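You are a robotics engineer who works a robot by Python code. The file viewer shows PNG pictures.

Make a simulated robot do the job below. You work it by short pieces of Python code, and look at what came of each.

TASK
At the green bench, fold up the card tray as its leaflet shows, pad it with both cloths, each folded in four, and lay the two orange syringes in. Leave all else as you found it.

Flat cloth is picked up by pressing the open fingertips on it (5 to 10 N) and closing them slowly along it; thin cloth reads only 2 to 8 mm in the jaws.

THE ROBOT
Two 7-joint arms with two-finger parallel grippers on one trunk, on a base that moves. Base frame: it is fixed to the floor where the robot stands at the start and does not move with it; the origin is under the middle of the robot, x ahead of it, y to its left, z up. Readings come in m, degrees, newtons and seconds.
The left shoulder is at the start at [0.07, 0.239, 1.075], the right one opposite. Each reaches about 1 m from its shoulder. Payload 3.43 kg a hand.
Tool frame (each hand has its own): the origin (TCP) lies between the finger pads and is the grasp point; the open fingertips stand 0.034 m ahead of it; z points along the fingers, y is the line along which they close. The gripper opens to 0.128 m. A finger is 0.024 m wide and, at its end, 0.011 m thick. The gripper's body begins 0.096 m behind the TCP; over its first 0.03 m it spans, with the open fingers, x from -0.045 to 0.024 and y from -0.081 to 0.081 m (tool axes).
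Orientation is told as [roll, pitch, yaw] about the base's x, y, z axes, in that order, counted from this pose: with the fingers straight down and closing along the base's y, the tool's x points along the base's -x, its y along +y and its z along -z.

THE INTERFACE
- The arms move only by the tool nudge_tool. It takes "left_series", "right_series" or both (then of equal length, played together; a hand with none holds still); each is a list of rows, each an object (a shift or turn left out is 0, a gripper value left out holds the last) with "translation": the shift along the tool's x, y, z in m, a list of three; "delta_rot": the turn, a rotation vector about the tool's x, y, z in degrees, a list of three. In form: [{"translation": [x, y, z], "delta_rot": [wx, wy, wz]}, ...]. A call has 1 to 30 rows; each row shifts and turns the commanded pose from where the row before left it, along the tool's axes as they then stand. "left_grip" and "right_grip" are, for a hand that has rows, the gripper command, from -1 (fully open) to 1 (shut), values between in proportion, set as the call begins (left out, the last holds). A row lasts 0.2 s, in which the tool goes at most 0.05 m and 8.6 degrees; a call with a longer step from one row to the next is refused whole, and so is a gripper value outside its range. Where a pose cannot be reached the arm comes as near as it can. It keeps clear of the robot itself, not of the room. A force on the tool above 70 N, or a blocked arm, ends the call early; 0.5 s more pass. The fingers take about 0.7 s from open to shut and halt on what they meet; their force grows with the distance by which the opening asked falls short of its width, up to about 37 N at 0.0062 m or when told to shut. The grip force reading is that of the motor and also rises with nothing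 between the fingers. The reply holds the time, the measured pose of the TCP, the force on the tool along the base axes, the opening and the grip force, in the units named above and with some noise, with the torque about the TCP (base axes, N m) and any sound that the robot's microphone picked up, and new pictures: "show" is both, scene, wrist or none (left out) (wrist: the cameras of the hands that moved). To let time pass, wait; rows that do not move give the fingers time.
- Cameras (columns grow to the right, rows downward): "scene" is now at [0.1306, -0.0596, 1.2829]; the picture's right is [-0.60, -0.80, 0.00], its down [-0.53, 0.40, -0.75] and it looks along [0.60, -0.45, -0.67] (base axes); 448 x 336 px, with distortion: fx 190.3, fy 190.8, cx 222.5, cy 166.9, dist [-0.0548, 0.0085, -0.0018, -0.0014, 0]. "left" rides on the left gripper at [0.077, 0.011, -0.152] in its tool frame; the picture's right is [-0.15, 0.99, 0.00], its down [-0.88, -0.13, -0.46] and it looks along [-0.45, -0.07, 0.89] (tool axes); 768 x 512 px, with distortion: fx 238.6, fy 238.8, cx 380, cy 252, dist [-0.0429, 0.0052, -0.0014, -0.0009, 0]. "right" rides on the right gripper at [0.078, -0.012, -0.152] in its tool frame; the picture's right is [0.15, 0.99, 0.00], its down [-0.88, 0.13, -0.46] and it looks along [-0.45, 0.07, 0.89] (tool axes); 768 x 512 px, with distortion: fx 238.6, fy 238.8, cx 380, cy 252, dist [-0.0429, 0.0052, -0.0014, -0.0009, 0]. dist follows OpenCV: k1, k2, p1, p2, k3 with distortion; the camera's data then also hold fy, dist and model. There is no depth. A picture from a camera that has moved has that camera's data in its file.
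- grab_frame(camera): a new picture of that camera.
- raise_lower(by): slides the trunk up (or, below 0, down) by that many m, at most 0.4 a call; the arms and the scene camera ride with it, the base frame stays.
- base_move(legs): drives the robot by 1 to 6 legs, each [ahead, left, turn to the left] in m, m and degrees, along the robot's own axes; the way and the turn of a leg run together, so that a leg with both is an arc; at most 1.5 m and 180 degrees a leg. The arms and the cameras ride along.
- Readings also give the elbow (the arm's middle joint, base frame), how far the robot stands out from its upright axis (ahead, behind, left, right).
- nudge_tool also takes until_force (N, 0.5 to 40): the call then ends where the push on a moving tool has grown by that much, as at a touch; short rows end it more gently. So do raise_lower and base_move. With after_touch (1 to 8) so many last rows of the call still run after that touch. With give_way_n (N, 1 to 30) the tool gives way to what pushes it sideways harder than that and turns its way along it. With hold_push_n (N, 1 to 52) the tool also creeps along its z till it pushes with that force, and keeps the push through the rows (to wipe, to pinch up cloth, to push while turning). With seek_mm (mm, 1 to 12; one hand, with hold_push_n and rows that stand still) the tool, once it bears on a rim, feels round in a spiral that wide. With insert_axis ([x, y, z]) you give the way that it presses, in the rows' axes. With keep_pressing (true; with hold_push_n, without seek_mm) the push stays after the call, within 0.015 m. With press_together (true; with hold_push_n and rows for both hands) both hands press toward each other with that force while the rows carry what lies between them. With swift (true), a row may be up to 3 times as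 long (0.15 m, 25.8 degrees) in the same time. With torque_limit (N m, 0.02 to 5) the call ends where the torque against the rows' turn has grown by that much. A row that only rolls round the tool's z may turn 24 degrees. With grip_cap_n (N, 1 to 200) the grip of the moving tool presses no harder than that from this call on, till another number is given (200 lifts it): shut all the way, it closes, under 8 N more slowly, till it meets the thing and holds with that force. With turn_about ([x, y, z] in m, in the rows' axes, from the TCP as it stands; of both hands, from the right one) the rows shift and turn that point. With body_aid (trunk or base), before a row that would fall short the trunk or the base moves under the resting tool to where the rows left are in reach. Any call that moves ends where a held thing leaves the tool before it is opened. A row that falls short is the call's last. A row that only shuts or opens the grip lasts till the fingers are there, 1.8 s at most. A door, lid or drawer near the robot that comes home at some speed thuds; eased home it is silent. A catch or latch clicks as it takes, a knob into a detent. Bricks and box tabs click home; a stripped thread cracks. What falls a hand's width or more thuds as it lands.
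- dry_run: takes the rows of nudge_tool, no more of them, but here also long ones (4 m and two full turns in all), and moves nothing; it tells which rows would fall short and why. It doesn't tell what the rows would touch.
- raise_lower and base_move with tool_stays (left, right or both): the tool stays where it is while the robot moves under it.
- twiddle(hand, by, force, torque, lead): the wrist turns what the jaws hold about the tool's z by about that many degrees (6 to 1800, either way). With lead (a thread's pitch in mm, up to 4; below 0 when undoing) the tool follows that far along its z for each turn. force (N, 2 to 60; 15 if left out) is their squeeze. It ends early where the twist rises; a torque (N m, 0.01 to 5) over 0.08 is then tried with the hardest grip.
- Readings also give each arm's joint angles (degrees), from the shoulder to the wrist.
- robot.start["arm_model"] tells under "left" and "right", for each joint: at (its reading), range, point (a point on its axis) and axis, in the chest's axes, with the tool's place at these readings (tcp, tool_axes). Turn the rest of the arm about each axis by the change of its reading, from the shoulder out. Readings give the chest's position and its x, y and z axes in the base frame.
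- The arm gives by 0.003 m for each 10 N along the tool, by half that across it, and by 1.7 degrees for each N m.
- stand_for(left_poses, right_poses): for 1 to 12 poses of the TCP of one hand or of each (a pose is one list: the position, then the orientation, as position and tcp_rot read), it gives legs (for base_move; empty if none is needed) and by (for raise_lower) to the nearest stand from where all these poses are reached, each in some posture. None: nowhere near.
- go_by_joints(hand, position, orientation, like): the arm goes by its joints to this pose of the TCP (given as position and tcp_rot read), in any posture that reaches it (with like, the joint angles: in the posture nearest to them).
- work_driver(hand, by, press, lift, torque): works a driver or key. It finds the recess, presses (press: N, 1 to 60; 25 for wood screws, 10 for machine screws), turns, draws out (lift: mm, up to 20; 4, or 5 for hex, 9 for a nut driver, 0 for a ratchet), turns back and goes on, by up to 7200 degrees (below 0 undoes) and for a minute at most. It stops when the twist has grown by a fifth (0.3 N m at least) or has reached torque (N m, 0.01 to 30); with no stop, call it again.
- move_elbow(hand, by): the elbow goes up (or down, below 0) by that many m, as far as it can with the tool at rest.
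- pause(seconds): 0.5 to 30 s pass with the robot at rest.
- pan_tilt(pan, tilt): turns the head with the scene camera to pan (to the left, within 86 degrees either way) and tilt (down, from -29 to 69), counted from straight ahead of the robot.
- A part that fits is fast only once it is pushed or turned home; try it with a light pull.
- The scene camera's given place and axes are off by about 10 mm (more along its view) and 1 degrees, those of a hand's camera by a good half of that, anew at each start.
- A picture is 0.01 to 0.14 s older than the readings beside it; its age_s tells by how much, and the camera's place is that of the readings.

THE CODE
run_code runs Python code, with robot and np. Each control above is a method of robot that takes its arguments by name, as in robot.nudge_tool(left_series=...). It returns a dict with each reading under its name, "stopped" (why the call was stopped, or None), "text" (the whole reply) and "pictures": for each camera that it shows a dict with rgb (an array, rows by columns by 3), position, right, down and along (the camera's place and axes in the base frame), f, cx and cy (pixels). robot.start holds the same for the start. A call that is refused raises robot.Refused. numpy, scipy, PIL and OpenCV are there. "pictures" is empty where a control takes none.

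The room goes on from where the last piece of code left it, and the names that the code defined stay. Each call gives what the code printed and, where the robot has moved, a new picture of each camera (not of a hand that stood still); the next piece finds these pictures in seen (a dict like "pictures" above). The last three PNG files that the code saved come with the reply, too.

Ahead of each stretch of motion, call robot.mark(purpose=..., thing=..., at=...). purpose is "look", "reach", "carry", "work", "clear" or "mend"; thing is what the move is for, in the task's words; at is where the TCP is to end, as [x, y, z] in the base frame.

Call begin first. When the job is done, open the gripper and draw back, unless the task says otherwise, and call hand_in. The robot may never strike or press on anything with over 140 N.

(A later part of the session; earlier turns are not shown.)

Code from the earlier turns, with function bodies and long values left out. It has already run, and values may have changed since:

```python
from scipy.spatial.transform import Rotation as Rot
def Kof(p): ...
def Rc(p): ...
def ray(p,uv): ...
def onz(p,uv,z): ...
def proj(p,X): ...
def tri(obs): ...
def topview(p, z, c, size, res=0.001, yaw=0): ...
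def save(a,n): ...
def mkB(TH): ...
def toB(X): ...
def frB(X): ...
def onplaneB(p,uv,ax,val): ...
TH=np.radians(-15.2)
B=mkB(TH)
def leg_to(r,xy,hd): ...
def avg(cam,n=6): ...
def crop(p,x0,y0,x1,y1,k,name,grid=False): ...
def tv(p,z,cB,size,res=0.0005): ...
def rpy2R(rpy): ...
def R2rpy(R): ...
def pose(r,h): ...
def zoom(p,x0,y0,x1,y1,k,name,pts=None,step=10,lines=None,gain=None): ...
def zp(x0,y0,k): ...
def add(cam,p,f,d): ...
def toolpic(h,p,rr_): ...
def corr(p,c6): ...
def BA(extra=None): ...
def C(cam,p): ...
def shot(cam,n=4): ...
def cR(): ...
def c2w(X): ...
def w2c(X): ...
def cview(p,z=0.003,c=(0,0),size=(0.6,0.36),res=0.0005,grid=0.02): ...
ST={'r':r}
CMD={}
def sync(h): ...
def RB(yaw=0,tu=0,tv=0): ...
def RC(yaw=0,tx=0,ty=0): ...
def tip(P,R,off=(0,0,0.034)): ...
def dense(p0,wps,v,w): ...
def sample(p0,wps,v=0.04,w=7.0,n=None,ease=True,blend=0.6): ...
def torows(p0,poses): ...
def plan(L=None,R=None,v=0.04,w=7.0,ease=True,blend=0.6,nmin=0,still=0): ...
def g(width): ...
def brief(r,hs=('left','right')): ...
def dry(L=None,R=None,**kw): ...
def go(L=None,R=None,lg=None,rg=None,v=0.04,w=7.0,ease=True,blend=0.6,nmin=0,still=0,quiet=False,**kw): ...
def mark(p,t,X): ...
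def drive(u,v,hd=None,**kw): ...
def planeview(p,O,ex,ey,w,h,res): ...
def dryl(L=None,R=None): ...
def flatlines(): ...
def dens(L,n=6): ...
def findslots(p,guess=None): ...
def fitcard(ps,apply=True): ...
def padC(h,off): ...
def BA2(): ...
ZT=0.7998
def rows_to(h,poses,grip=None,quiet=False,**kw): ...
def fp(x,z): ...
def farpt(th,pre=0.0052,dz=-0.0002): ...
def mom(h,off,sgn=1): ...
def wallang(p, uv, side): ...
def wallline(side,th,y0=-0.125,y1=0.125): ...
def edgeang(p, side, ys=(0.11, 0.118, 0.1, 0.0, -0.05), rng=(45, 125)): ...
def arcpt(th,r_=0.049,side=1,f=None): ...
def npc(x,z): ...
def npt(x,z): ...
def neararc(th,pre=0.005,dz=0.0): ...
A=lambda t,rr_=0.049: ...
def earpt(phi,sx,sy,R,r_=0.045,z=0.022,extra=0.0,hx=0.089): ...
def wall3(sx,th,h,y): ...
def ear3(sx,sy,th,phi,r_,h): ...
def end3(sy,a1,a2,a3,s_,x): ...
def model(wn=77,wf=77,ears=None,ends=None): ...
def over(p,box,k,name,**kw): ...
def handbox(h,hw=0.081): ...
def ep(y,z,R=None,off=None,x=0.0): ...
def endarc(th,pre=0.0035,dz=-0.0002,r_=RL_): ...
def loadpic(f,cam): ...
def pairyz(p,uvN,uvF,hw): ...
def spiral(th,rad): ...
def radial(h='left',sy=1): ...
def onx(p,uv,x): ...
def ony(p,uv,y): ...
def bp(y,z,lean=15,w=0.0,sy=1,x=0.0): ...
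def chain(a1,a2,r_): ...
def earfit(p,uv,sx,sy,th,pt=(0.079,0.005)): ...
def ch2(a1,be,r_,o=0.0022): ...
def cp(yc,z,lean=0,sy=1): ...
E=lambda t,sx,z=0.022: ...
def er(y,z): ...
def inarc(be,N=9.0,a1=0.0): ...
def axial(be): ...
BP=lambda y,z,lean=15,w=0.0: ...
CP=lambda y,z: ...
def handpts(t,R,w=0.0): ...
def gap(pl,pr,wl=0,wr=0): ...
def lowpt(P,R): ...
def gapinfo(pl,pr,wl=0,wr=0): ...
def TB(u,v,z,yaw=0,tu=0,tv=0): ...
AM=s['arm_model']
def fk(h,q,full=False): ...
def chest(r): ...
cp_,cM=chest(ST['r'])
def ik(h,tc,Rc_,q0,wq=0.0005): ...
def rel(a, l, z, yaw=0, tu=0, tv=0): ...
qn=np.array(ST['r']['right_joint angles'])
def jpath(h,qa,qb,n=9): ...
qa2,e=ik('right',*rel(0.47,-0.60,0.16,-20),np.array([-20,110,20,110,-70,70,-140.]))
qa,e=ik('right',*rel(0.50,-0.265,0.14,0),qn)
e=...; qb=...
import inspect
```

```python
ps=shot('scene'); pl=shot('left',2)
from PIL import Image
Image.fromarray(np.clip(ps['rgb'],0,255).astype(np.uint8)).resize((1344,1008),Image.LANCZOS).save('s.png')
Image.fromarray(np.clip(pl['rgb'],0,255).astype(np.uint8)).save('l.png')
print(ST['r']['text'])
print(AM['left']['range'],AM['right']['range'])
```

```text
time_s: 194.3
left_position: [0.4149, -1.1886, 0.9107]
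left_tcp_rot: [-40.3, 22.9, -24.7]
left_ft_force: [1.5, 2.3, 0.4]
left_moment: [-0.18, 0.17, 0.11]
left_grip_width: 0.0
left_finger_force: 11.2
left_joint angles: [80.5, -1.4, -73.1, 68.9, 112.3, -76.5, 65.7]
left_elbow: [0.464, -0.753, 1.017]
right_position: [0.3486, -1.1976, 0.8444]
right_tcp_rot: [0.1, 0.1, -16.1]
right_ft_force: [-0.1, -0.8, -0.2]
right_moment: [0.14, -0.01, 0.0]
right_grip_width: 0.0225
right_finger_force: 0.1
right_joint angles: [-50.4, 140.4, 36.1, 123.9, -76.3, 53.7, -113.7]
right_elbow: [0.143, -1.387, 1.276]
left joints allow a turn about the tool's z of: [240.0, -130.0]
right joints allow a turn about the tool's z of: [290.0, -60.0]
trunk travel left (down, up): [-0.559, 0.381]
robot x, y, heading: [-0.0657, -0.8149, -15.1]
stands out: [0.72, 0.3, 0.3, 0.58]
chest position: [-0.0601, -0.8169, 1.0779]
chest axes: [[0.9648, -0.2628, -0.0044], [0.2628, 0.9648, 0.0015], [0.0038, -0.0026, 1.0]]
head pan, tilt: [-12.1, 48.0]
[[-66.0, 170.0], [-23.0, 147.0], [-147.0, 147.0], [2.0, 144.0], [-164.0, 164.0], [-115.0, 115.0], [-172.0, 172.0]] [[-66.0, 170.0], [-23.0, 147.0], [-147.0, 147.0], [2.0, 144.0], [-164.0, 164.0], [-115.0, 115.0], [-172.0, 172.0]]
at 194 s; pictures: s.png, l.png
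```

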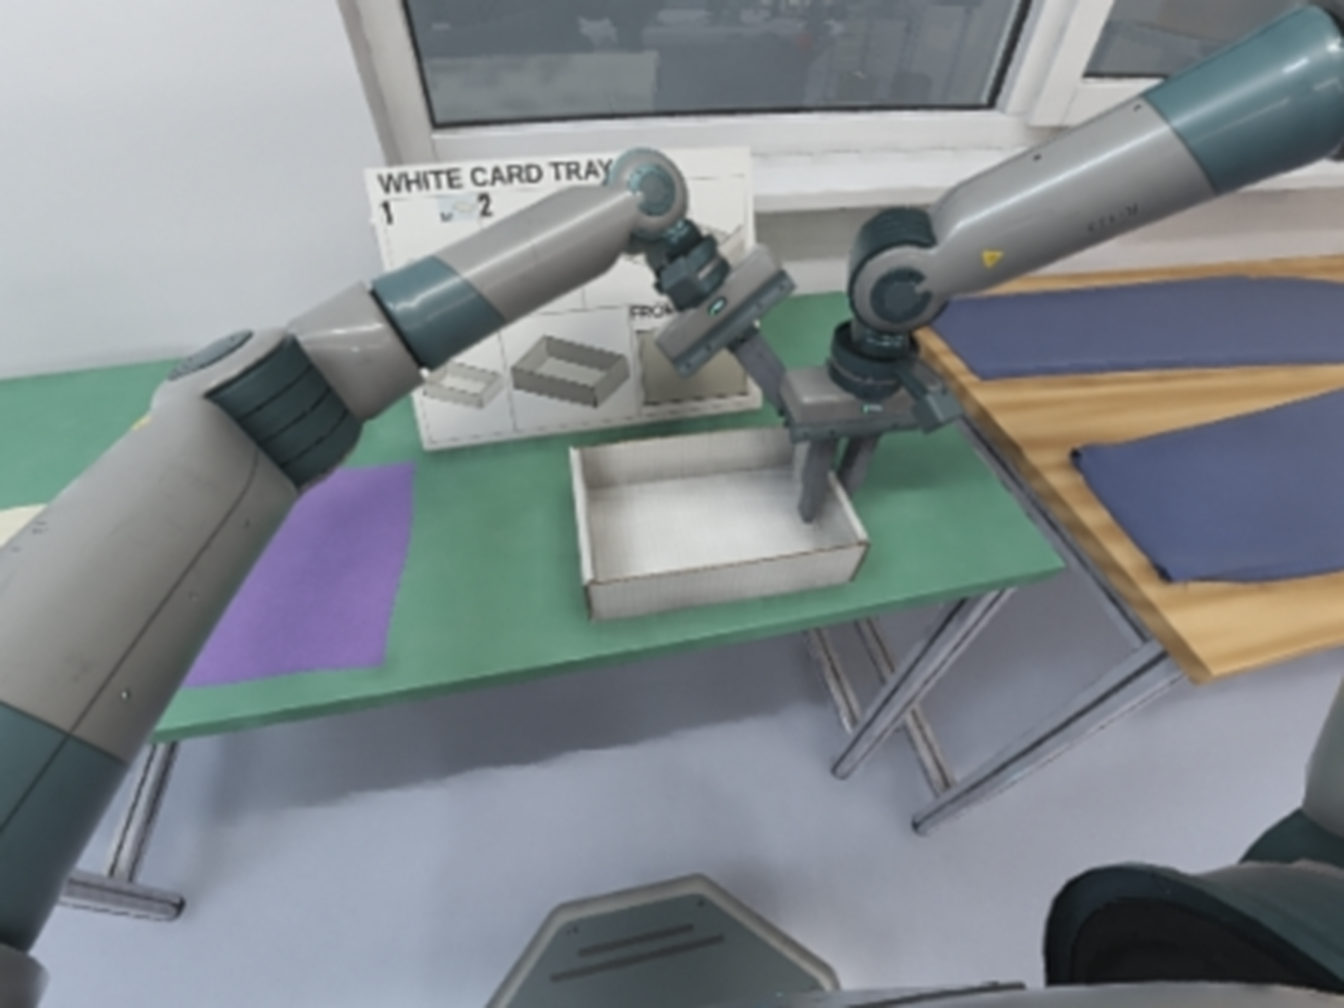

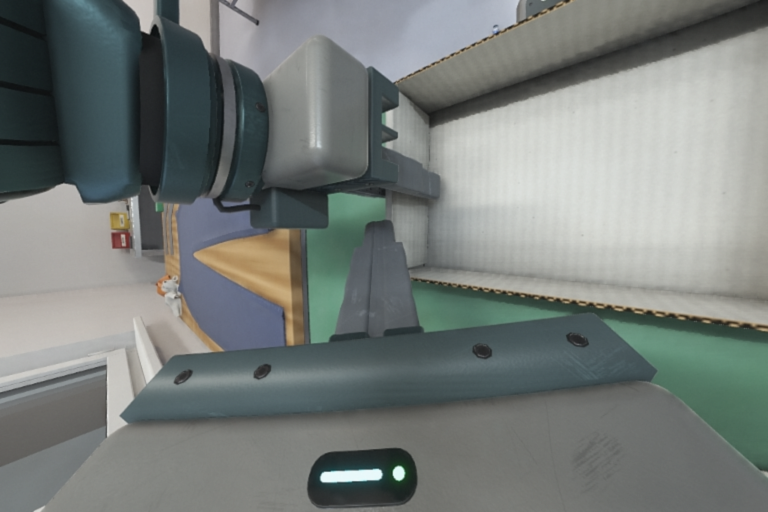

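```python
r=ST['r']
qL=np.array(r['left_joint angles']);qR=np.array(r['right_joint angles'])
t,R,pts=fk('left',qL,True); print('pts',np.round(pts,3),'tcp',t.round(3),'wrist dist',[round(np.linalg.norm(p-t),3) for p in pts])
print(cp_)
def tochest(P,bu,bv,hd,cz=1.079):
    Rb=B@Rot.from_euler('z',hd,degrees=True).as_matrix(); o=frB([bu,bv,0])+Rb@np.array([0.005,0,0]); o[2]=cz
    return Rb.T@(P[0]-o),Rb.T@P[1]
def segd(a,b,c,d):
    s=np.linspace(0,1,25)[:,None]; return np.linalg.norm((a+(b-a)*s)[:,None]-(c+(d-c)*s)[None],axis=2).min()
def study(PL,PR,base,ql,qr,name=''):
    ql,el=ik('left',*tochest(PL,*base),ql); qr,er=ik('right',*tochest(PR,*base),qr)
    tl,Rl,pl_=fk('left',ql,True); tr,Rr,pr_=fk('right',qr,True)
    d1=segd(pl_[3],pl_[5],pr_[5],tr-Rr[:,2]*0.1); d2=segd(pr_[3],pr_[5],pl_[5],tl-Rl[:,2]*0.1); d3=segd(pl_[3],pl_[5],pr_[3],pr_[5])
    print(f'{name:8s} L',ql.round().astype(int),round(el,2),'R',qr.round().astype(int),round(er,2),'d',np.round([d1,d2,d3],3),'gap',round(gap(PL,PR,0.06,0.06),3),'elb z',round(pl_[3][2]+base[3]-ZT,2),round(pr_[3][2]+base[3]-ZT,2))
    return ql,qr
qB=np.array([107,27,-95,93,-75,92,-25.])
for base in [(0.12,-0.5,0,1.079),(0.12,-0.30,-20,1.079),(0.12,-0.2,-30,1.079),(0.12,-0.2,-30,1.2),(0.12,-0.1,-40,1.079)]:
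    print(base); ql,qr=qL,qB
    ql,qr=study(TB(0.69,-0.385,0,-90),TB(0.69,-0.61,0,-90),base,ql,qr,'pinch1')
    ql,qr=study(TB(0.72,-0.385,0.14,-90),TB(0.72,-0.61,0.14,-90),base,ql,qr,'top1')
    ql,qr=study(TB(0.61,-0.385,0.01,-90,-35),TB(0.61,-0.61,0.01,-90,-35),base,ql,qr,'lay1')
    ql,qr=study(TB(0.70,-0.495,0.0,-180,6),TB(0.605,-0.495,0.0,0,-6),base,ql,qr,'pinch2')
    ql,qr=study(TB(0.70,-0.495,0.21,-180,6),TB(0.605,-0.495,0.21,0,-6),base,ql,qr,'top2')
    ql,qr=study(TB(0.70,-0.495,0.01,-180,6,30),TB(0.605,-0.495,0.01,0,-6,30),base,ql,qr,'lay+')
    ql,qr=study(TB(0.70,-0.495,0.01,-180,6,-30),TB(0.605,-0.495,0.01,0,-6,-30),base,ql,qr,'lay-')
```

```text
pts [[ 0.066  0.165  0.   ]
 [ 0.066  0.242  0.   ]
 [ 0.193  0.238 -0.021]
 [ 0.49   0.2   -0.06 ]
 [ 0.56   0.113 -0.045]
 [ 0.647 -0.093  0.004]
 [ 0.625 -0.126 -0.034]] tcp [ 0.554 -0.233 -0.162] wrist dist [np.float64(0.65), np.float64(0.699), np.float64(0.61), np.float64(0.449), np.float64(0.365), np.float64(0.236), np.float64(0.181)]
[-0.0601 -0.8169  1.0779]
(0.12, -0.5, 0, 1.079)
pinch1   L [ 88  31 -89 107  89 -90 -14] 0.0 R [  96   30 -100  107  -87   81  -14] 0.0 d [0.225 0.225 0.225] gap 0.08 elb z 0.27 0.32
top1     L [  99   28  -83   97  100 -100  -20] 0.0 R [106  28 -94  97 -75  92 -21] 0.0 d [0.225 0.225 0.225] gap 0.08 elb z 0.35 0.39
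lay1     L [  73   30  -81  144   48 -113   12] 1.07 R [  70   29  -79  144 -133  115   11] 1.03 d [0.209 0.209 0.209] gap 0.08 elb z 0.17 0.16
pinch2   L [  75   13  -70   91   82 -108 -105] 0.0 R [  76   16  -77  118 -103  105  -81] 0.0 d [0.138 0.15  0.141] gap 0.033 elb z 0.18 0.19
top2     L [  97   11  -68   83  101 -115 -103] 0.0 R [ 95  12 -63 110 -81 115 -80] 0.0 d [0.138 0.149 0.143] gap 0.033 elb z 0.34 0.33
lay+     L [  67   28  -63  100   90  -84 -114] 0.0 R [ 90  -1 -96 101 -91 115 -77] 0.0 d [0.129 0.146 0.129] gap 0.03 elb z 0.14 0.28
lay-     L [  90   -3  -96   74   90 -115 -104] 0.0 R [  71   35  -74  128 -105   73  -90] 0.0 d [0.137 0.148 0.141] gap 0.03 elb z 0.27 0.17
(0.12, -0.3, -20, 1.079)
pinch1   L [ 88  31 -89 108  89 -91   7] 0.0 R [  95   25 -100   91  -85   82  -45] 0.0 d [0.225 0.225 0.225] gap 0.08 elb z 0.27 0.31
top1     L [  99   30  -83   99  100 -100    1] 0.0 R [105  21 -95  80 -76  93 -51] 0.0 d [0.225 0.225 0.225] gap 0.08 elb z 0.34 0.38
lay1     L [  86   18  -96  138   59 -115   46] 0.0 R [  82   44  -90  136 -132   80  -15] 0.0 d [0.225 0.225 0.225] gap 0.08 elb z 0.25 0.24
pinch2   L [  80   15  -77   86   86 -100  -90] 0.0 R [  88   22  -90  115  -97   88 -107] 0.0 d [0.149 0.151 0.15 ] gap 0.033 elb z 0.22 0.27
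top2     L [  97   12  -69   78   99 -113  -89] 0.0 R [ 105   20  -77  107  -76  100 -111] 0.0 d [0.148 0.151 0.15 ] gap 0.033 elb z 0.34 0.4
lay+     L [ 68  31 -64 104  82 -78 -93] 0.0 R [  96    3 -102  108  -97  106  -96] 0.0 d [0.147 0.148 0.147] gap 0.03 elb z 0.15 0.32
lay-     L [  89   -4  -96   58   95 -115  -98] 0.0 R [  77   37  -78  113  -86   69 -126] 0.0 d [0.142 0.148 0.145] gap 0.03 elb z 0.27 0.2
(0.12, -0.2, -30, 1.079)
pinch1   L [ 88  31 -89 104  89 -90  13] 0.0 R [ 94  17 -99  75 -84  83 -63] 0.0 d [0.225 0.225 0.225] gap 0.08 elb z 0.27 0.31
top1     L [  99   30  -83   96   99 -100    7] 0.0 R [103  12 -95  62 -77  94 -70] 0.0 d [0.225 0.225 0.225] gap 0.08 elb z 0.34 0.38
lay1     L [  88   16  -98  130   63 -113   51] 0.0 R [  80   44  -86  123 -125   69  -36] 0.0 d [0.225 0.225 0.225] gap 0.08 elb z 0.26 0.23
pinch2   L [ 82  16 -78  79  87 -98 -87] 0.0 R [  88   21  -90  106  -96   86 -125] 0.0 d [0.15  0.151 0.151] gap 0.033 elb z 0.23 0.27
top2     L [  98   12  -72   71   98 -112  -88] 0.0 R [ 105   19  -79   99  -78   99 -128] 0.0 d [0.149 0.151 0.151] gap 0.033 elb z 0.35 0.39
lay+     L [ 70  32 -66 101  79 -75 -86] 0.0 R [  95    4 -102  105 -103  103 -110] 0.0 d [0.148 0.148 0.149] gap 0.03 elb z 0.16 0.32
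lay-     L [  89   -7  -98   42   95 -115 -102] 0.0 R [  76   31  -75   99  -80   77 -145] 0.0 d [0.138 0.148 0.142] gap 0.03 elb z 0.27 0.2
(0.12, -0.2, -30, 1.2)
pinch1   L [ 81  30 -98 101  80 -79  12] 0.0 R [  85   15 -104   71  -89   74  -64] 0.0 d [0.225 0.225 0.225] gap 0.08 elb z 0.34 0.36
top1     L [ 92  32 -92  99  92 -89   7] 0.0 R [ 95  13 -99  66 -82  85 -67] 0.0 d [0.225 0.225 0.225] gap 0.08 elb z 0.42 0.44
lay1     L [  78   15 -108  124   47 -108   51] 0.0 R [  68   43  -90  118 -139   62  -36] 0.0 d [0.225 0.225 0.225] gap 0.08 elb z 0.3 0.28
pinch2   L [ 75  15 -85  76  82 -87 -90] 0.0 R [  80   20  -98  103 -106   77 -125] 0.0 d [0.15  0.151 0.151] gap 0.033 elb z 0.29 0.33
top2     L [  90   16  -78   78   94 -102  -86] 0.0 R [  97   21  -87  105  -87   90 -125] 0.0 d [0.15  0.151 0.151] gap 0.033 elb z 0.41 0.45
lay+     L [ 63  32 -75  96  74 -63 -91] 0.0 R [  86    3 -110  100 -114   97 -108] 0.0 d [0.148 0.148 0.148] gap 0.03 elb z 0.24 0.36
lay-     L [  76  -10  -88   32   75 -111 -108] 0.0 R [  68   31  -82   95  -86   68 -152] 0.0 d [0.134 0.148 0.138] gap 0.03 elb z 0.3 0.26
(0.12, -0.1, -40, 1.079)
pinch1   L [ 88  32 -89  98  89 -90  16] 0.0 R [ 92   4 -99  49 -82  85 -86] 0.0 d [0.225 0.225 0.225] gap 0.08 elb z 0.27 0.29
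top1     L [  99   31  -84   90   98 -101   10] 0.0 R [ 101   -8  -96   21  -79   98 -100] 0.0 d [0.225 0.217 0.217] gap 0.08 elb z 0.34 0.36
lay1     L [  90   16  -99  120   65 -111   52] 0.0 R [  78   37  -81  106 -116   63  -59] 0.0 d [0.225 0.225 0.225] gap 0.08 elb z 0.28 0.21
pinch2   L [ 83  17 -80  70  87 -96 -87] 0.0 R [  87   16  -88   93  -96   86 -144] 0.0 d [0.15  0.151 0.151] gap 0.033 elb z 0.24 0.26
top2     L [ 100   13  -74   60   96 -111  -89] 0.0 R [ 103   14  -79   85  -81  100 -147] 0.0 d [0.149 0.151 0.15 ] gap 0.033 elb z 0.36 0.39
lay+     L [ 72  34 -68  96  78 -72 -82] 0.0 R [  94    4 -100   97 -110  100 -127] 0.0 d [0.148 0.148 0.149] gap 0.03 elb z 0.17 0.3
lay-     L [  88  -15  -97   10   88 -115 -117] 0.74 R [  76   21  -71   79  -78   86 -164] 0.0 d [0.121 0.143 0.128] gap 0.03 elb z 0.26 0.19
at 194 s; pictures: none, as the robot has not moved
```

```python
CZ=1.079+0.13
def rel2(a,l,z,yaw=0,tu=0,tv=0):
    R=B.T@RB(yaw,tu,tv); return np.array([a-0.004,l,ZT+z-CZ])-R[:,2]*0.034,R
tl,Rl=fk('left',qL)
def jp(qa,qb,n=13):
    for k in np.linspace(0,1,n):
        t,R,pts=fk('right',qa+(qb-qa)*k,True); tp=t+R[:,2]*0.034
        hp=handpts(t,R,0.022)
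        print('  tip',(tp+[0.004,0,CZ-ZT]).round(3),'low',round(hp[:,2].min()+CZ-ZT,3),'tilt',round(np.degrees(np.arccos(np.clip(-R[2,2],-1,1)))),'elbow',(pts[3]+[0,0,CZ-ZT]).round(2),'gap',round(gap((tl,Rl),(t,R),0,0.022),3))
for tgt,like in [((0.45,-0.45,0.22,-70),[122,73,-94,113,-70,111,-67]),((0.42,-0.50,0.22,-60),[111,81,-81,114,-74,115,-83]),((0.45,-0.45,0.25,-70),[100,73,-80,113,-80,100,-67])]:
    q,e=ik('right',*rel2(*tgt),np.array(like,float)); print(tgt,q.round(),round(e,2)); jp(qR,q)
```

```text
(0.45, -0.45, 0.22, -70) [ 111.   79. -101.  121.  -81.   96.  -68.] 0.0
  tip [ 0.497 -0.259  0.147] low 0.147 tilt 0 elbow [ 0.35 -0.5   0.61] gap 0.015
  tip [ 0.504 -0.357  0.194] low 0.191 tilt 7 elbow [ 0.28 -0.53  0.64] gap 0.072
  tip [ 0.488 -0.439  0.232] low 0.228 tilt 11 elbow [ 0.21 -0.56  0.66] gap 0.154
  tip [ 0.458 -0.501  0.252] low 0.249 tilt 12 elbow [ 0.14 -0.59  0.65] gap 0.216
  tip [ 0.425 -0.541  0.254] low 0.251 tilt 11 elbow [ 0.09 -0.61  0.62] gap 0.264
  tip [ 0.398 -0.56   0.241] low 0.238 tilt 8 elbow [ 0.05 -0.63  0.58] gap 0.293
  tip [ 0.383 -0.56   0.22 ] low 0.217 tilt 6 elbow [ 0.03 -0.65  0.53] gap 0.302
  tip [ 0.38  -0.545  0.198] low 0.195 tilt 7 elbow [ 0.02 -0.66  0.49] gap 0.292
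  tip [ 0.388 -0.522  0.183] low 0.179 tilt 9 elbow [ 0.04 -0.66  0.45] gap 0.271
  tip [ 0.403 -0.495  0.176] low 0.173 tilt 10 elbow [ 0.07 -0.67  0.42] gap 0.244
  tip [ 0.419 -0.472  0.18 ] low 0.177 tilt 9 elbow [ 0.11 -0.67  0.41] gap 0.216
  tip [ 0.436 -0.455  0.195] low 0.193 tilt 6 elbow [ 0.15 -0.66  0.42] gap 0.195
  tip [ 0.45 -0.45  0.22] low 0.22 tilt 0 elbow [ 0.18 -0.65  0.45] gap 0.18
(0.42, -0.5, 0.22, -60) [102.  86. -89. 120. -83. 101. -85.] 0.0
  tip [ 0.497 -0.259  0.147] low 0.147 tilt 0 elbow [ 0.35 -0.5   0.61] gap 0.015
  tip [ 0.506 -0.352  0.193] low 0.19 tilt 8 elbow [ 0.28 -0.52  0.64] gap 0.066
  tip [ 0.493 -0.432  0.234] low 0.229 tilt 12 elbow [ 0.22 -0.55  0.66] gap 0.142
  tip [ 0.465 -0.495  0.26 ] low 0.255 tilt 14 elbow [ 0.15 -0.58  0.66] gap 0.21
  tip [ 0.432 -0.541  0.27 ] low 0.266 tilt 14 elbow [ 0.1  -0.6   0.64] gap 0.26
  tip [ 0.401 -0.569  0.265] low 0.262 tilt 11 elbow [ 0.05 -0.62  0.6 ] gap 0.296
  tip [ 0.379 -0.58   0.249] low 0.247 tilt 8 elbow [ 0.02 -0.64  0.56] gap 0.315
  tip [ 0.368 -0.578  0.23 ] low 0.228 tilt 6 elbow [ 0.01 -0.65  0.52] gap 0.318
  tip [ 0.367 -0.565  0.212] low 0.21 tilt 4 elbow [ 0.02 -0.66  0.48] gap 0.309
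  tip [ 0.375 -0.547  0.2  ] low 0.198 tilt 5 elbow [ 0.03 -0.66  0.45] gap 0.29
  tip [ 0.389 -0.527  0.197] low 0.195 tilt 5 elbow [ 0.06 -0.67  0.42] gap 0.268
  tip [ 0.405 -0.511  0.204] low 0.202 tilt 3 elbow [ 0.09 -0.67  0.42] gap 0.246
  tip [ 0.42 -0.5   0.22] low 0.22 tilt 0 elbow [ 0.13 -0.66  0.42] gap 0.23
(0.45, -0.45, 0.25, -70) [ 99.  78. -82. 120. -80. 104. -67.] 0.0
  tip [ 0.497 -0.259  0.147] low 0.147 tilt 0 elbow [ 0.35 -0.5   0.61] gap 0.015
  tip [ 0.505 -0.35   0.193] low 0.191 tilt 7 elbow [ 0.28 -0.53  0.64] gap 0.066
  tip [ 0.492 -0.427  0.232] low 0.228 tilt 11 elbow [ 0.22 -0.56  0.65] gap 0.142
  tip [ 0.466 -0.486  0.255] low 0.252 tilt 12 elbow [ 0.15 -0.59  0.64] gap 0.204
  tip [ 0.436 -0.527  0.262] low 0.26 tilt 11 elbow [ 0.1  -0.61  0.62] gap 0.253
  tip [ 0.41  -0.549  0.256] low 0.253 tilt 9 elbow [ 0.06 -0.63  0.58] gap 0.283
  tip [ 0.393 -0.554  0.241] low 0.239 tilt 6 elbow [ 0.04 -0.65  0.54] gap 0.297
  tip [ 0.388 -0.545  0.225] low 0.223 tilt 6 elbow [ 0.04 -0.66  0.5 ] gap 0.295
  tip [ 0.392 -0.527  0.212] low 0.209 tilt 7 elbow [ 0.05 -0.66  0.46] gap 0.281
  tip [ 0.403 -0.505  0.207] low 0.204 tilt 8 elbow [ 0.08 -0.67  0.43] gap 0.256
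  tip [ 0.419 -0.482  0.211] low 0.208 tilt 7 elbow [ 0.11 -0.66  0.41] gap 0.228
  tip [ 0.435 -0.462  0.225] low 0.224 tilt 5 elbow [ 0.15 -0.66  0.42] gap 0.203
  tip [ 0.45 -0.45  0.25] low 0.25 tilt 0 elbow [ 0.19 -0.65  0.43] gap 0.186
at 194 s; pictures: none, as the robot has not moved
```

```python
mark('clear','card tray',CMD['right'][0]+[0,0,0.13])
r=robot.raise_lower(by=0.13); ST['r']=r; sync('left'); sync('right'); brief(r,['left','right']); print(r['chest position'])
if not r['stopped']:
    P=TB(0.15+0.45,-0.804-0.45,0.22,-70)
    mark('clear','card tray',P)
    r=robot.go_by_joints(hand='right',position=[float(x) for x in P[0]],orientation=[float(x) for x in R2rpy(P[1])],like=[111,79,-101,121,-81,96,-68])
    ST['r']=r; sync('right'); sync('left'); brief(r,['left','right']); print(r['chest position'])
```

```text
left tipB [ 0.6987 -1.058   1.0156] tipC [  48.7 -118.7  215.8] rpyB [-40.3  23.   -9.6] F [1.3 2.6 0.3] w 0.0 11.0 err [0. 0. 0.] q [ 81  -1 -74  69 113 -76  66]
right tipB [ 0.6503 -1.0646  0.94  ] tipC [   0.4 -126.   140.2] rpyB [ 0.1  0.1 -0.9] F [-0.2 -0.3 -0.1] w 0.0225 0.0 err [0. 0. 0.] q [ -50  140   36  124  -76   54 -114]
time_s: 196.4 | stopped: None
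[-0.0597, -0.8171, 1.2081]
left tipB [ 0.6988 -1.0581  1.0165] tipC [  48.7 -118.8  216.7] rpyB [-40.3  22.9  -9.5] F [ 0.7  3.2 -0.1] w 0.0 11.2 err [0. 0. 0.] q [ 81  -1 -74  69 113 -76  65]
right tipB [ 0.5998 -1.2543  1.0195] tipC [ -47.2 -316.5  219.7] rpyB [ -0.    0.2 -70.2] F [-0.4 -0.7  0.2] w 0.0225 0.1 err [0. 0. 0.] q [105  79 -93 122 -81  99 -66]
time_s: 204.5 | stopped: None
[-0.0605, -0.818, 1.2088]
at 204 s; pictures: scene, right, left
```

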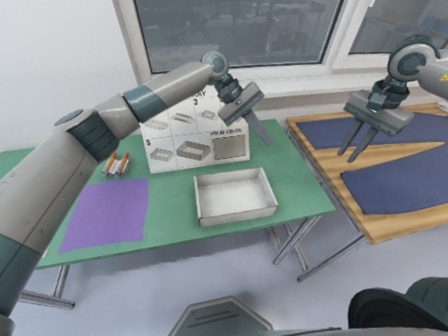

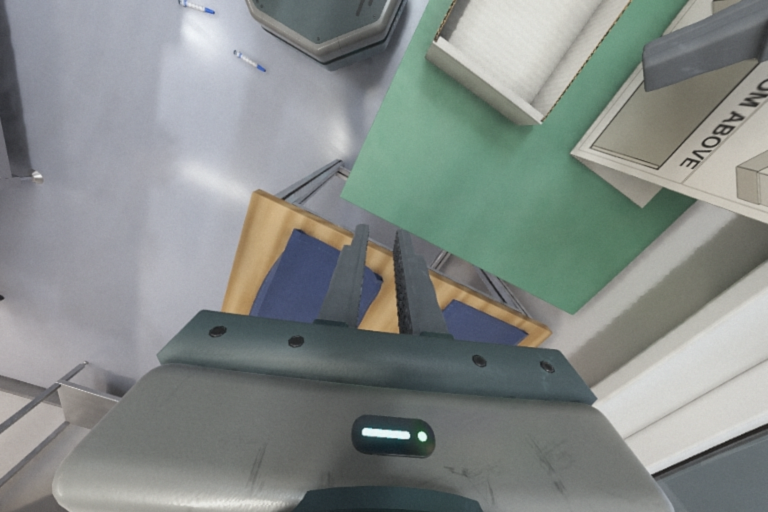

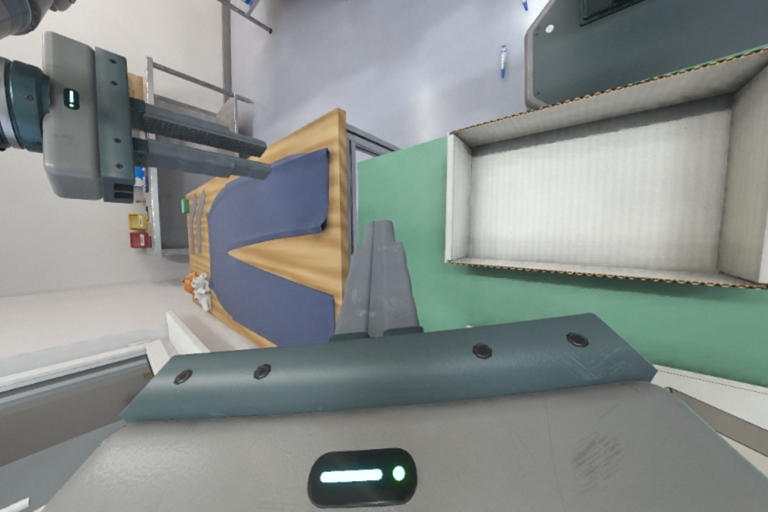

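```python
ps=shot('scene',8); pl=shot('left',4)
import cv2
def grid(a,cB,size,res,step=0.05):
    a=np.ascontiguousarray(np.clip(a,0,255).astype(np.uint8)); H,W=a.shape[:2]
    for k in np.arange(np.ceil((cB[0]-H*res/2)/step),(cB[0]+H*res/2)/step):
        y=int(round(H/2-(k*step-cB[0])/res)); cv2.line(a,(0,y),(12,y),(255,0,0),1); cv2.putText(a,'%.2f'%(k*step),(14,y+4),0,0.4,(255,0,0),1)
    for k in np.arange(np.ceil((cB[1]-W*res/2)/step),(cB[1]+W*res/2)/step):
        x=int(round(W/2-(k*step-cB[1])/res)); cv2.line(a,(x,0),(x,12),(255,0,0),1); cv2.putText(a,'%.2f'%(k*step),(x-20,24),0,0.4,(255,0,0),1)
    return a
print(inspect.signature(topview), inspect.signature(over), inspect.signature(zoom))
a=tv(pl,ZT+0.065,(0.652,-0.939),0.4); print(a.shape)
save(grid(a,(0.652,-0.939),0.4,0.0005),'a.png')
a=tv(ps,ZT,(0.72,-0.5),0.5); save(grid(a,(0.72,-0.5),0.5,0.0005),'b.png')
```

```text
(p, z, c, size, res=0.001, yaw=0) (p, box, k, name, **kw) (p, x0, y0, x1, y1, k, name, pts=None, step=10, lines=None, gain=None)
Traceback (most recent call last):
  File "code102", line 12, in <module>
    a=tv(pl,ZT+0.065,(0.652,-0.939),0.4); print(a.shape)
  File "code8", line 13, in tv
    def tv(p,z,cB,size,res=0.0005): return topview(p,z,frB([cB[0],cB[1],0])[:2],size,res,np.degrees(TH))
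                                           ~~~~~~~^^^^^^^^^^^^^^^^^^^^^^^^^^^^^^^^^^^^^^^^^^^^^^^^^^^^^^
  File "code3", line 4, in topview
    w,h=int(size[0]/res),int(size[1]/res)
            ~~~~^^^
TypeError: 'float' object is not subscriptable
at 204 s; pictures: none, as the robot has not moved
```

```python
a=tv(pl,ZT+0.065,(0.652,-0.939),(0.4,0.3)); print(a.shape)
save(grid(a,(0.652,-0.939),0.4,0.0005),'a.png')
a=tv(ps,ZT,(0.72,-0.5),(0.5,0.5)); save(grid(a,(0.72,-0.5),0.5,0.0005),'b.png')
a=tv(ps,ZT+0.065,(0.652,-0.939),(0.4,0.3)); save(grid(a,(0.652,-0.939),0.4,0.0005),'c.png')
```

```text
(600, 800, 3)
at 204 s; pictures: a.png, b.png, c.png
```

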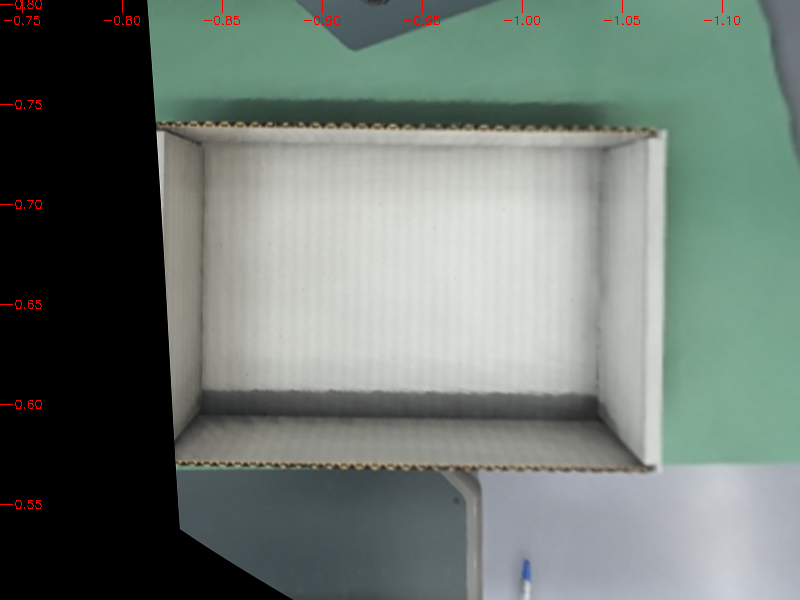

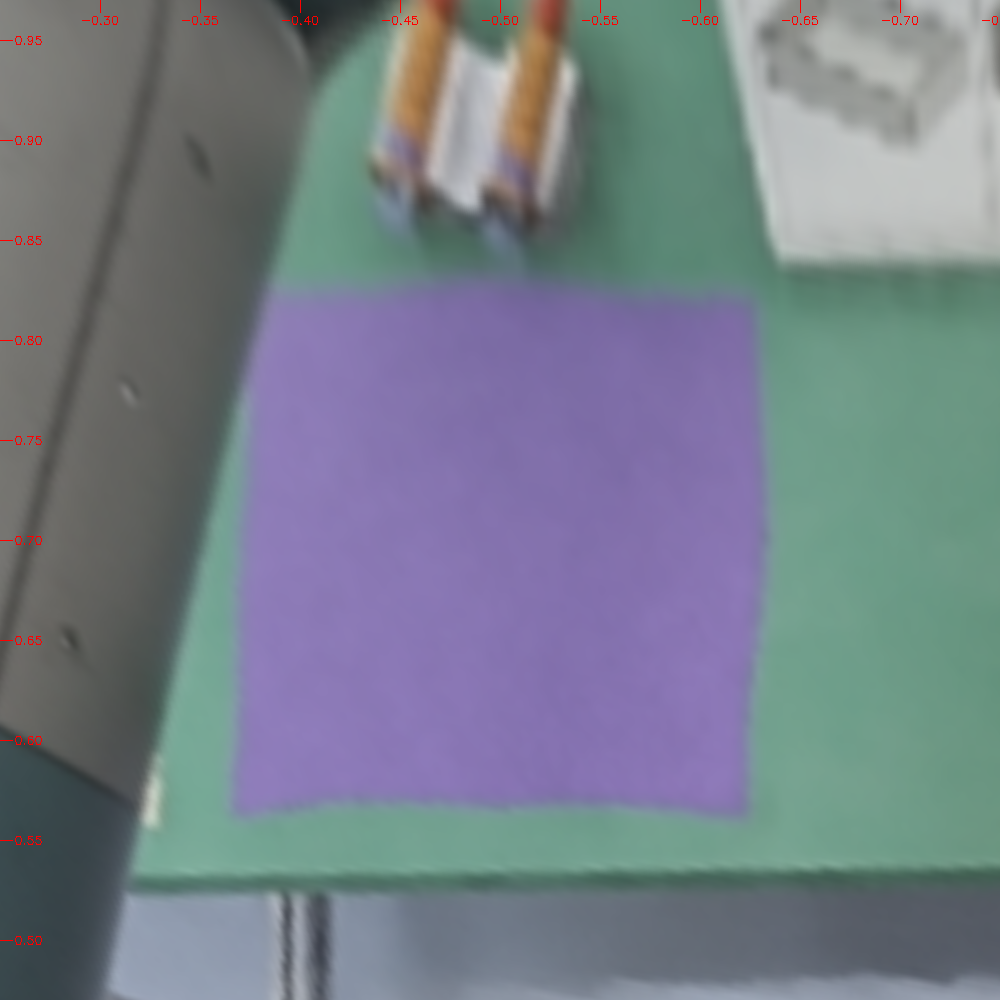

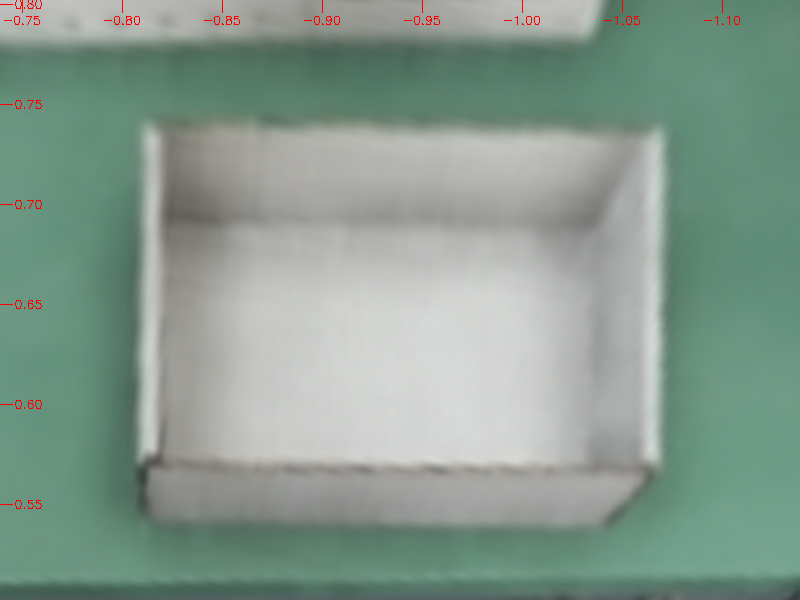

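```python
TRAY=dict(u=0.6535,v=-0.9405)
mark('reach','purple cloth',TB(0.694,-0.386,0.0,-90))
r=drive(0.10,-0.35,np.degrees(TH)-15)
ps=shot('scene',8)
a=tv(ps,ZT,(0.72,-0.35),(0.7,0.5),0.0006); save(grid(a,(0.72,-0.35),0.5,0.0006),'b.png')
```

```text
base [ 0.1017 -0.3496  0.    ] -30.3
left tipB [ 0.5638 -0.7383  1.0161] tipC [-91.2 198.8 216.3] rpyB [-40.2  23.  -24.4] F [1.2 2.9 0.9] w 0.0 11.4 err [0. 0. 0.] q [ 81  -1 -74  69 113 -76  65]
right tipB [ 0.4183 -0.9023  1.0178] tipC [-234.1   32.6  218. ] rpyB [ -0.1   0.3 -85.1] F [-0.2 -0.1 -0.1] w 0.0225 0.1 err [0. 0. 0.] q [105  79 -93 122 -81  98 -67]
time_s: 207.4 | stopped: None
at 207 s; pictures: scene, right, left, b.png
```

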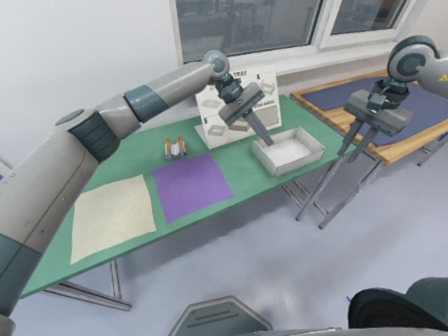

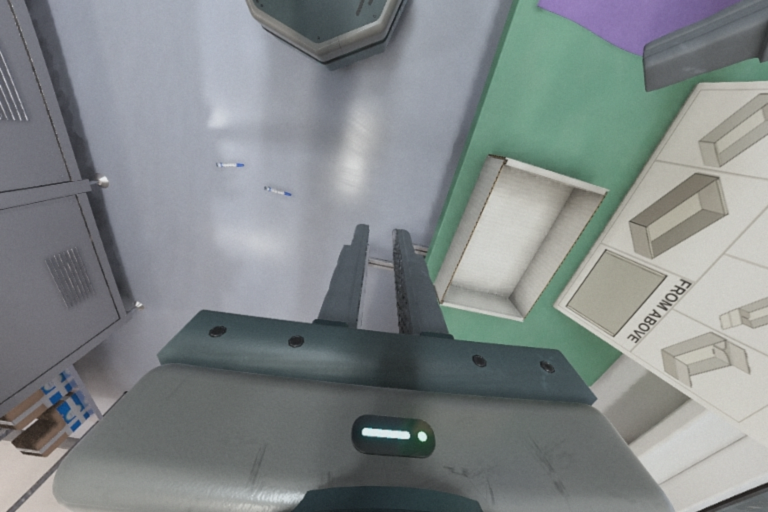

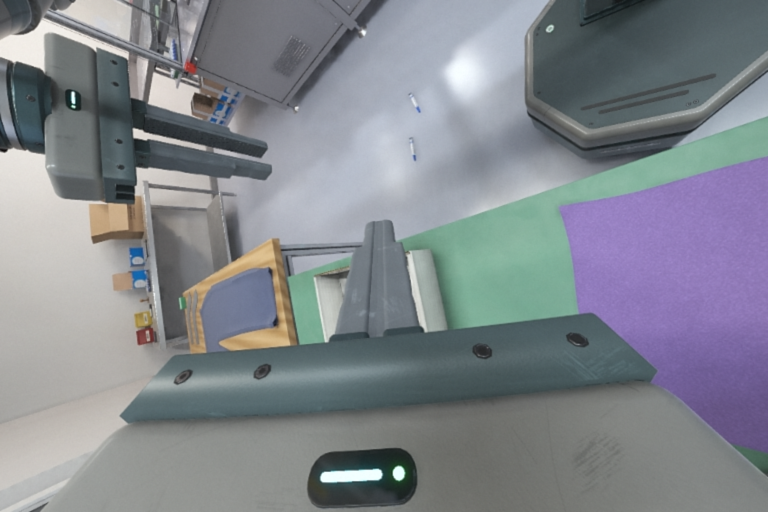

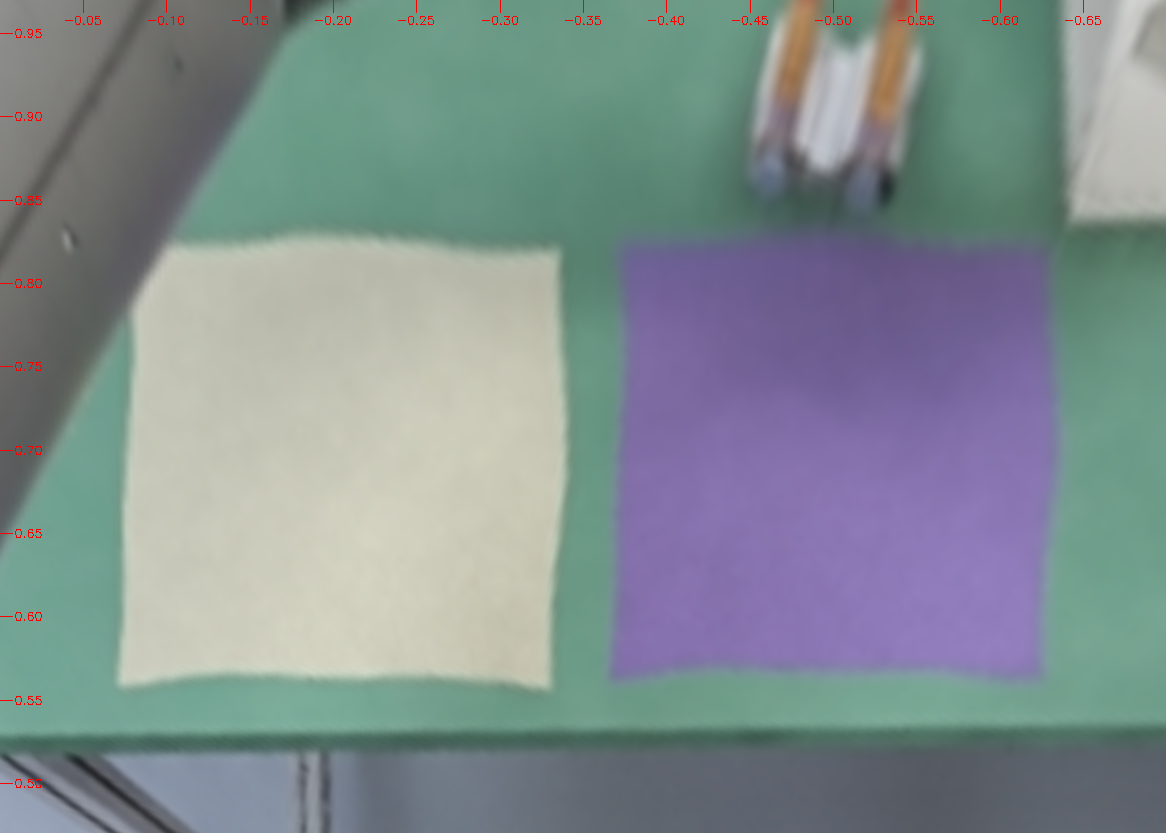

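```python
brief(ST['r'],['left','right'])
PU=dict(uL=0.695,vL=-0.402,uR=0.6935,vR=-0.604)
Lp=[TB(PU['uL']-0.01,PU['vL']-0.02,0.075,-90),TB(PU['uL'],PU['vL'],0.03,-90)]
Rp_=[TB(PU['uR']-0.02,PU['vR']-0.02,0.075,-90),TB(PU['uR'],PU['vR'],0.03,-90)]
dry(Lp,Rp_)
P=plan(Lp,Rp_); print([round(gap(a,b,0.055,0.055),3) for a,b in zip(P['left'],P['right'])])
dryl(Lp+[TB(PU['uL'],PU['vL'],0,-90),TB(0.72,PU['vL'],0.16,-90),TB(0.61,PU['vL'],0.015,-90,-35),TB(0.57,PU['vL'],0.07,-90,-35)],Rp_+[TB(PU['uR'],PU['vR'],0,-90),TB(0.72,PU['vR'],0.16,-90),TB(0.61,PU['vR'],0.015,-90,-35),TB(0.57,PU['vR'],0.07,-90,-35)])
```

```text
left tipB [ 0.5638 -0.7383  1.0161] tipC [-91.2 198.8 216.3] rpyB [-40.2  23.  -24.4] F [1.2 2.9 0.9] w 0.0 11.4 err [0. 0. 0.] q [ 81  -1 -74  69 113 -76  65]
right tipB [ 0.4183 -0.9023  1.0178] tipC [-234.1   32.6  218. ] rpyB [ -0.1   0.3 -85.1] F [-0.2 -0.1 -0.1] w 0.0225 0.1 err [0. 0. 0.] q [105  79 -93 122 -81  98 -67]
time_s: 207.4 | stopped: None
15 rows: every row is in reach
[np.float64(0.151), np.float64(0.147), np.float64(0.137), np.float64(0.12), np.float64(0.106), np.float64(0.091), np.float64(0.073), np.float64(0.058), np.float64(0.051), np.float64(0.047), np.float64(0.044), np.float64(0.046), np.float64(0.051), np.float64(0.056), np.float64(0.057)]
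every row is in reach
at 207 s; pictures: scene
```

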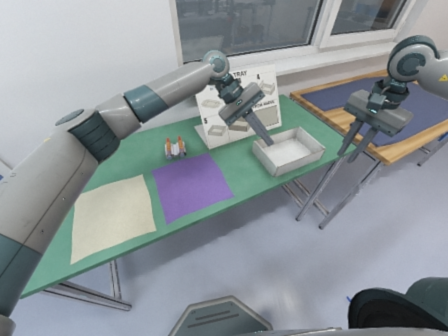

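```python
mark('reach','purple cloth',TB(PU['uL'],PU['vL'],0.0,-90))
Lp=[TB(PU['uL']-0.01,PU['vL']-0.02,0.07,-90),TB(PU['uL'],PU['vL'],0.008,-90)]
Rp_=[TB(PU['uR']-0.02,PU['vR']-0.02,0.07,-90),TB(PU['uR'],PU['vR'],0.008,-90)]
r=go(Lp,Rp_,lg=0.055,rg=0.055,v=0.035)
```

```text
left tipB [ 0.6956 -0.4     0.8085] tipC [ 35.4 539.2   8.7] rpyB [ -0.   -0.1 -89.8] F [0.1 0.3 0.4] w 0.0552 0.1 err [0.6 2.1 0.7] q [ 78  28 -92 100  78 -84  -2]
right tipB [ 0.6937 -0.6019  0.8085] tipC [ 36.6 337.3   8.7] rpyB [  0.2   0.  -89.7] F [-0.6 -0.8  0.1] w 0.0555 0.0 err [0.1 2.1 0.7] q [ 83  24 -99  89 -96  78 -38]
time_s: 212.0 | left joints allow a turn about the tool's z of: [170.0, -190.0] | right joints allow a turn about the tool's z of: [210.0, -130.0] | stopped: None
at 212 s; pictures: scene, right, left
```

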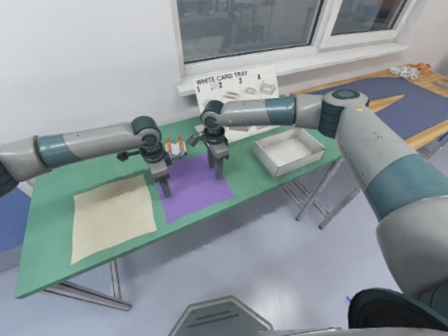

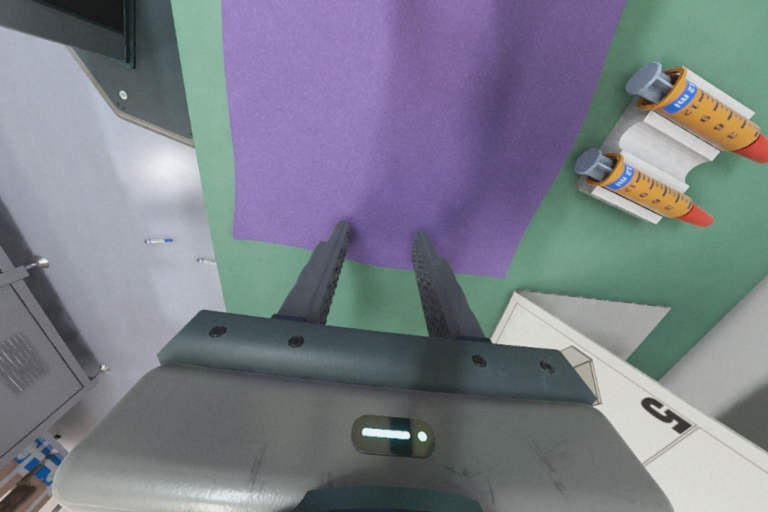

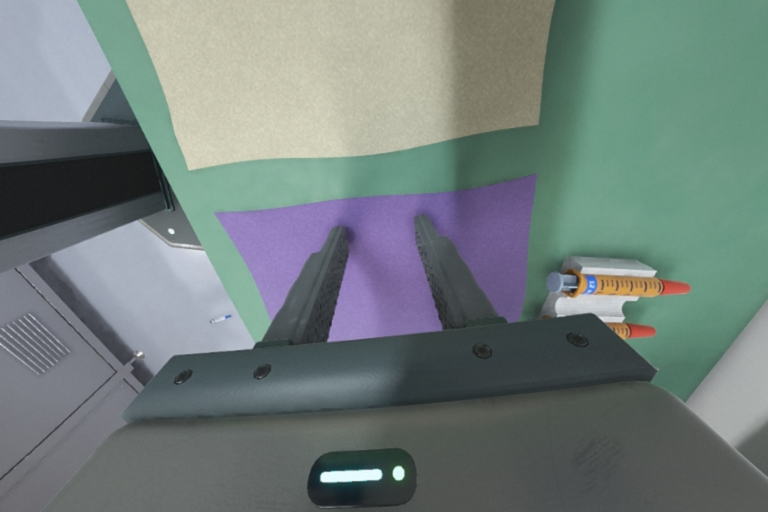

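```python
SYL=shot('left',4); SYR=shot('right',4); SYS=shot('scene',6)
mark('reach','purple cloth',TB(PU['uL'],PU['vL'],0.0,-90))
def still(n): return [{'translation':[0,0,0],'delta_rot':[0,0,0]}]*n
def two(n,lg=None,rg=None,**kw):
    a={}
    if lg is not None: a['left_grip']=g(lg)
    if rg is not None: a['right_grip']=g(rg)
    r=robot.nudge_tool(left_series=still(n),right_series=still(n),**a,**kw); ST['r']=r; sync('left'); sync('right'); brief(r,['left','right']); return r
r=two(7,hold_push_n=7)
print(r['text'])
```

```text
left tipB [ 0.6947 -0.4006  0.8008] tipC [ 34.5 538.6   1. ] rpyB [ -0.1   0.  -89.8] F [0.4 0.8 7.2] w 0.0552 0.0 err [0. 0. 0.] q [ 77  28 -92  99  77 -84  -2]
right tipB [ 0.694  -0.6024  0.8011] tipC [ 36.9 336.7   1.3] rpyB [  0.   -0.2 -90. ] F [-1.1 -1.3  7.6] w 0.0555 0.0 err [0. 0. 0.] q [  83   23 -100   88  -97   77  -39]
time_s: 214.0 | left joints allow a turn about the tool's z of: [170.0, -180.0] | right joints allow a turn about the tool's z of: [210.0, -130.0] | stopped: None
time_s: 214.0
left_position: [0.5654, -0.5687, 0.8348]
left_tcp_rot: [-0.1, 0.0, -105.0]
left_ft_force: [0.6, 0.7, 7.2]
left_mean force: [0.39, 0.48, 4.59]
left_moment: [0.1, 0.13, -0.02]
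left_grip_width: 0.0552
left_finger_force: 0.0
left_joint angles: [76.8, 27.9, -92.3, 99.4, 77.0, -83.5, -2.4]
left_elbow: [0.604, -0.234, 1.118]
right_position: [0.5118, -0.7632, 0.8351]
right_tcp_rot: [0.0, -0.2, -105.2]
right_ft_force: [-1.4, -1.0, 7.6]
right_mean force: [-0.54, -0.57, 4.83]
right_moment: [0.01, -0.07, 0.04]
right_grip_width: 0.0555
right_finger_force: 0.0
right_joint angles: [82.6, 23.2, -99.7, 88.0, -96.8, 77.4, -38.7]
right_elbow: [0.225, -0.927, 1.151]
left joints allow a turn about the tool's z of: [170.0, -180.0]
right joints allow a turn about the tool's z of: [210.0, -130.0]
trunk travel left (down, up): [-0.689, 0.251]
robot x, y, heading: [0.0066, -0.3636, -30.3]
stands out: [0.71, 0.3, 0.48, 0.46]
chest position: [0.0099, -0.3641, 1.2086]
chest axes: [[0.8648, -0.502, -0.0035], [0.502, 0.8648, 0.0], [0.003, -0.0017, 1.0]]
head pan, tilt: [-12.1, 48.0]
at 214 s; pictures: scene, right, left
```

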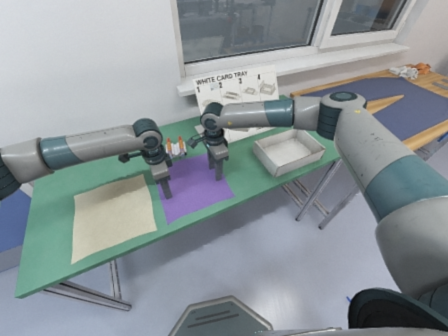

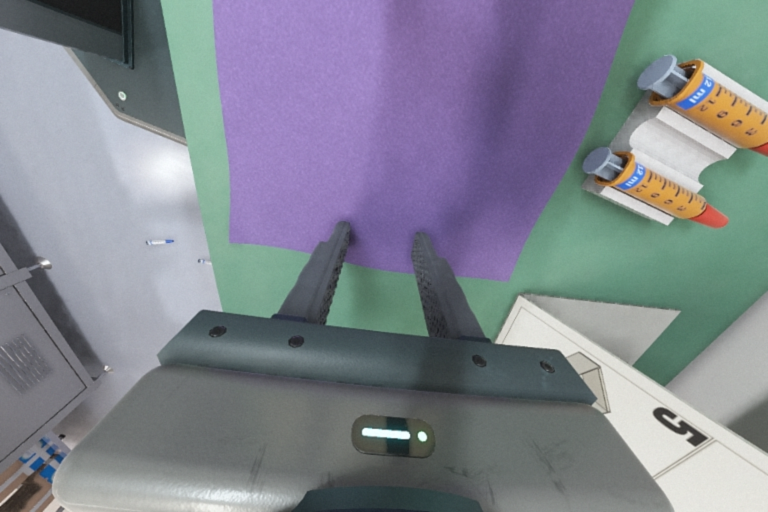

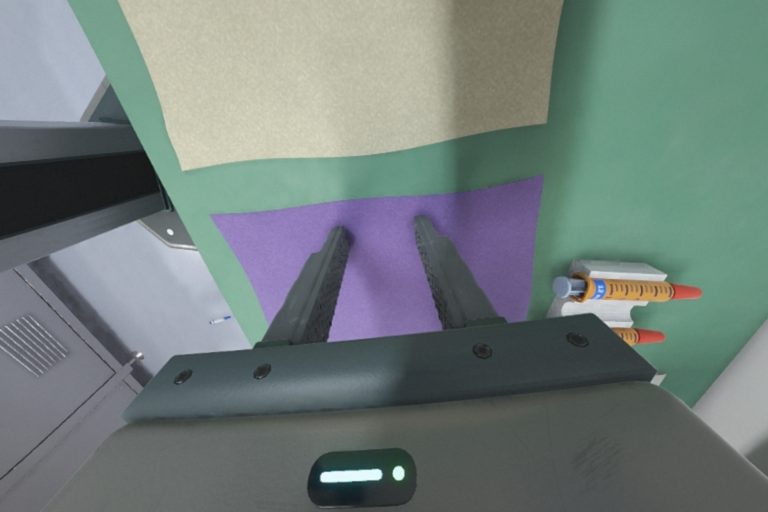

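```python
r=two(15,lg=0,rg=0,hold_push_n=7,grip_cap_n=16)
```

```text
left tipB [ 0.6954 -0.4012  0.8008] tipC [ 35.2 537.9   1. ] rpyB [  0.   -0.2 -90. ] F [0.3 0.6 6.4] w 0.0024 15.6 err [0. 0. 0.] q [ 77  28 -92  99  77 -84  -3]
right tipB [ 0.6937 -0.6023  0.8011] tipC [ 36.6 336.9   1.3] rpyB [  0.   -0.3 -90. ] F [-1.  -1.1  7. ] w 0.0099 13.4 err [0. 0. 0.] q [  83   23 -100   88  -97   77  -39]
time_s: 219.8 | left joints allow a turn about the tool's z of: [170.0, -180.0] | right joints allow a turn about the tool's z of: [210.0, -130.0] | stopped: None
at 220 s; pictures: scene, right, left
```

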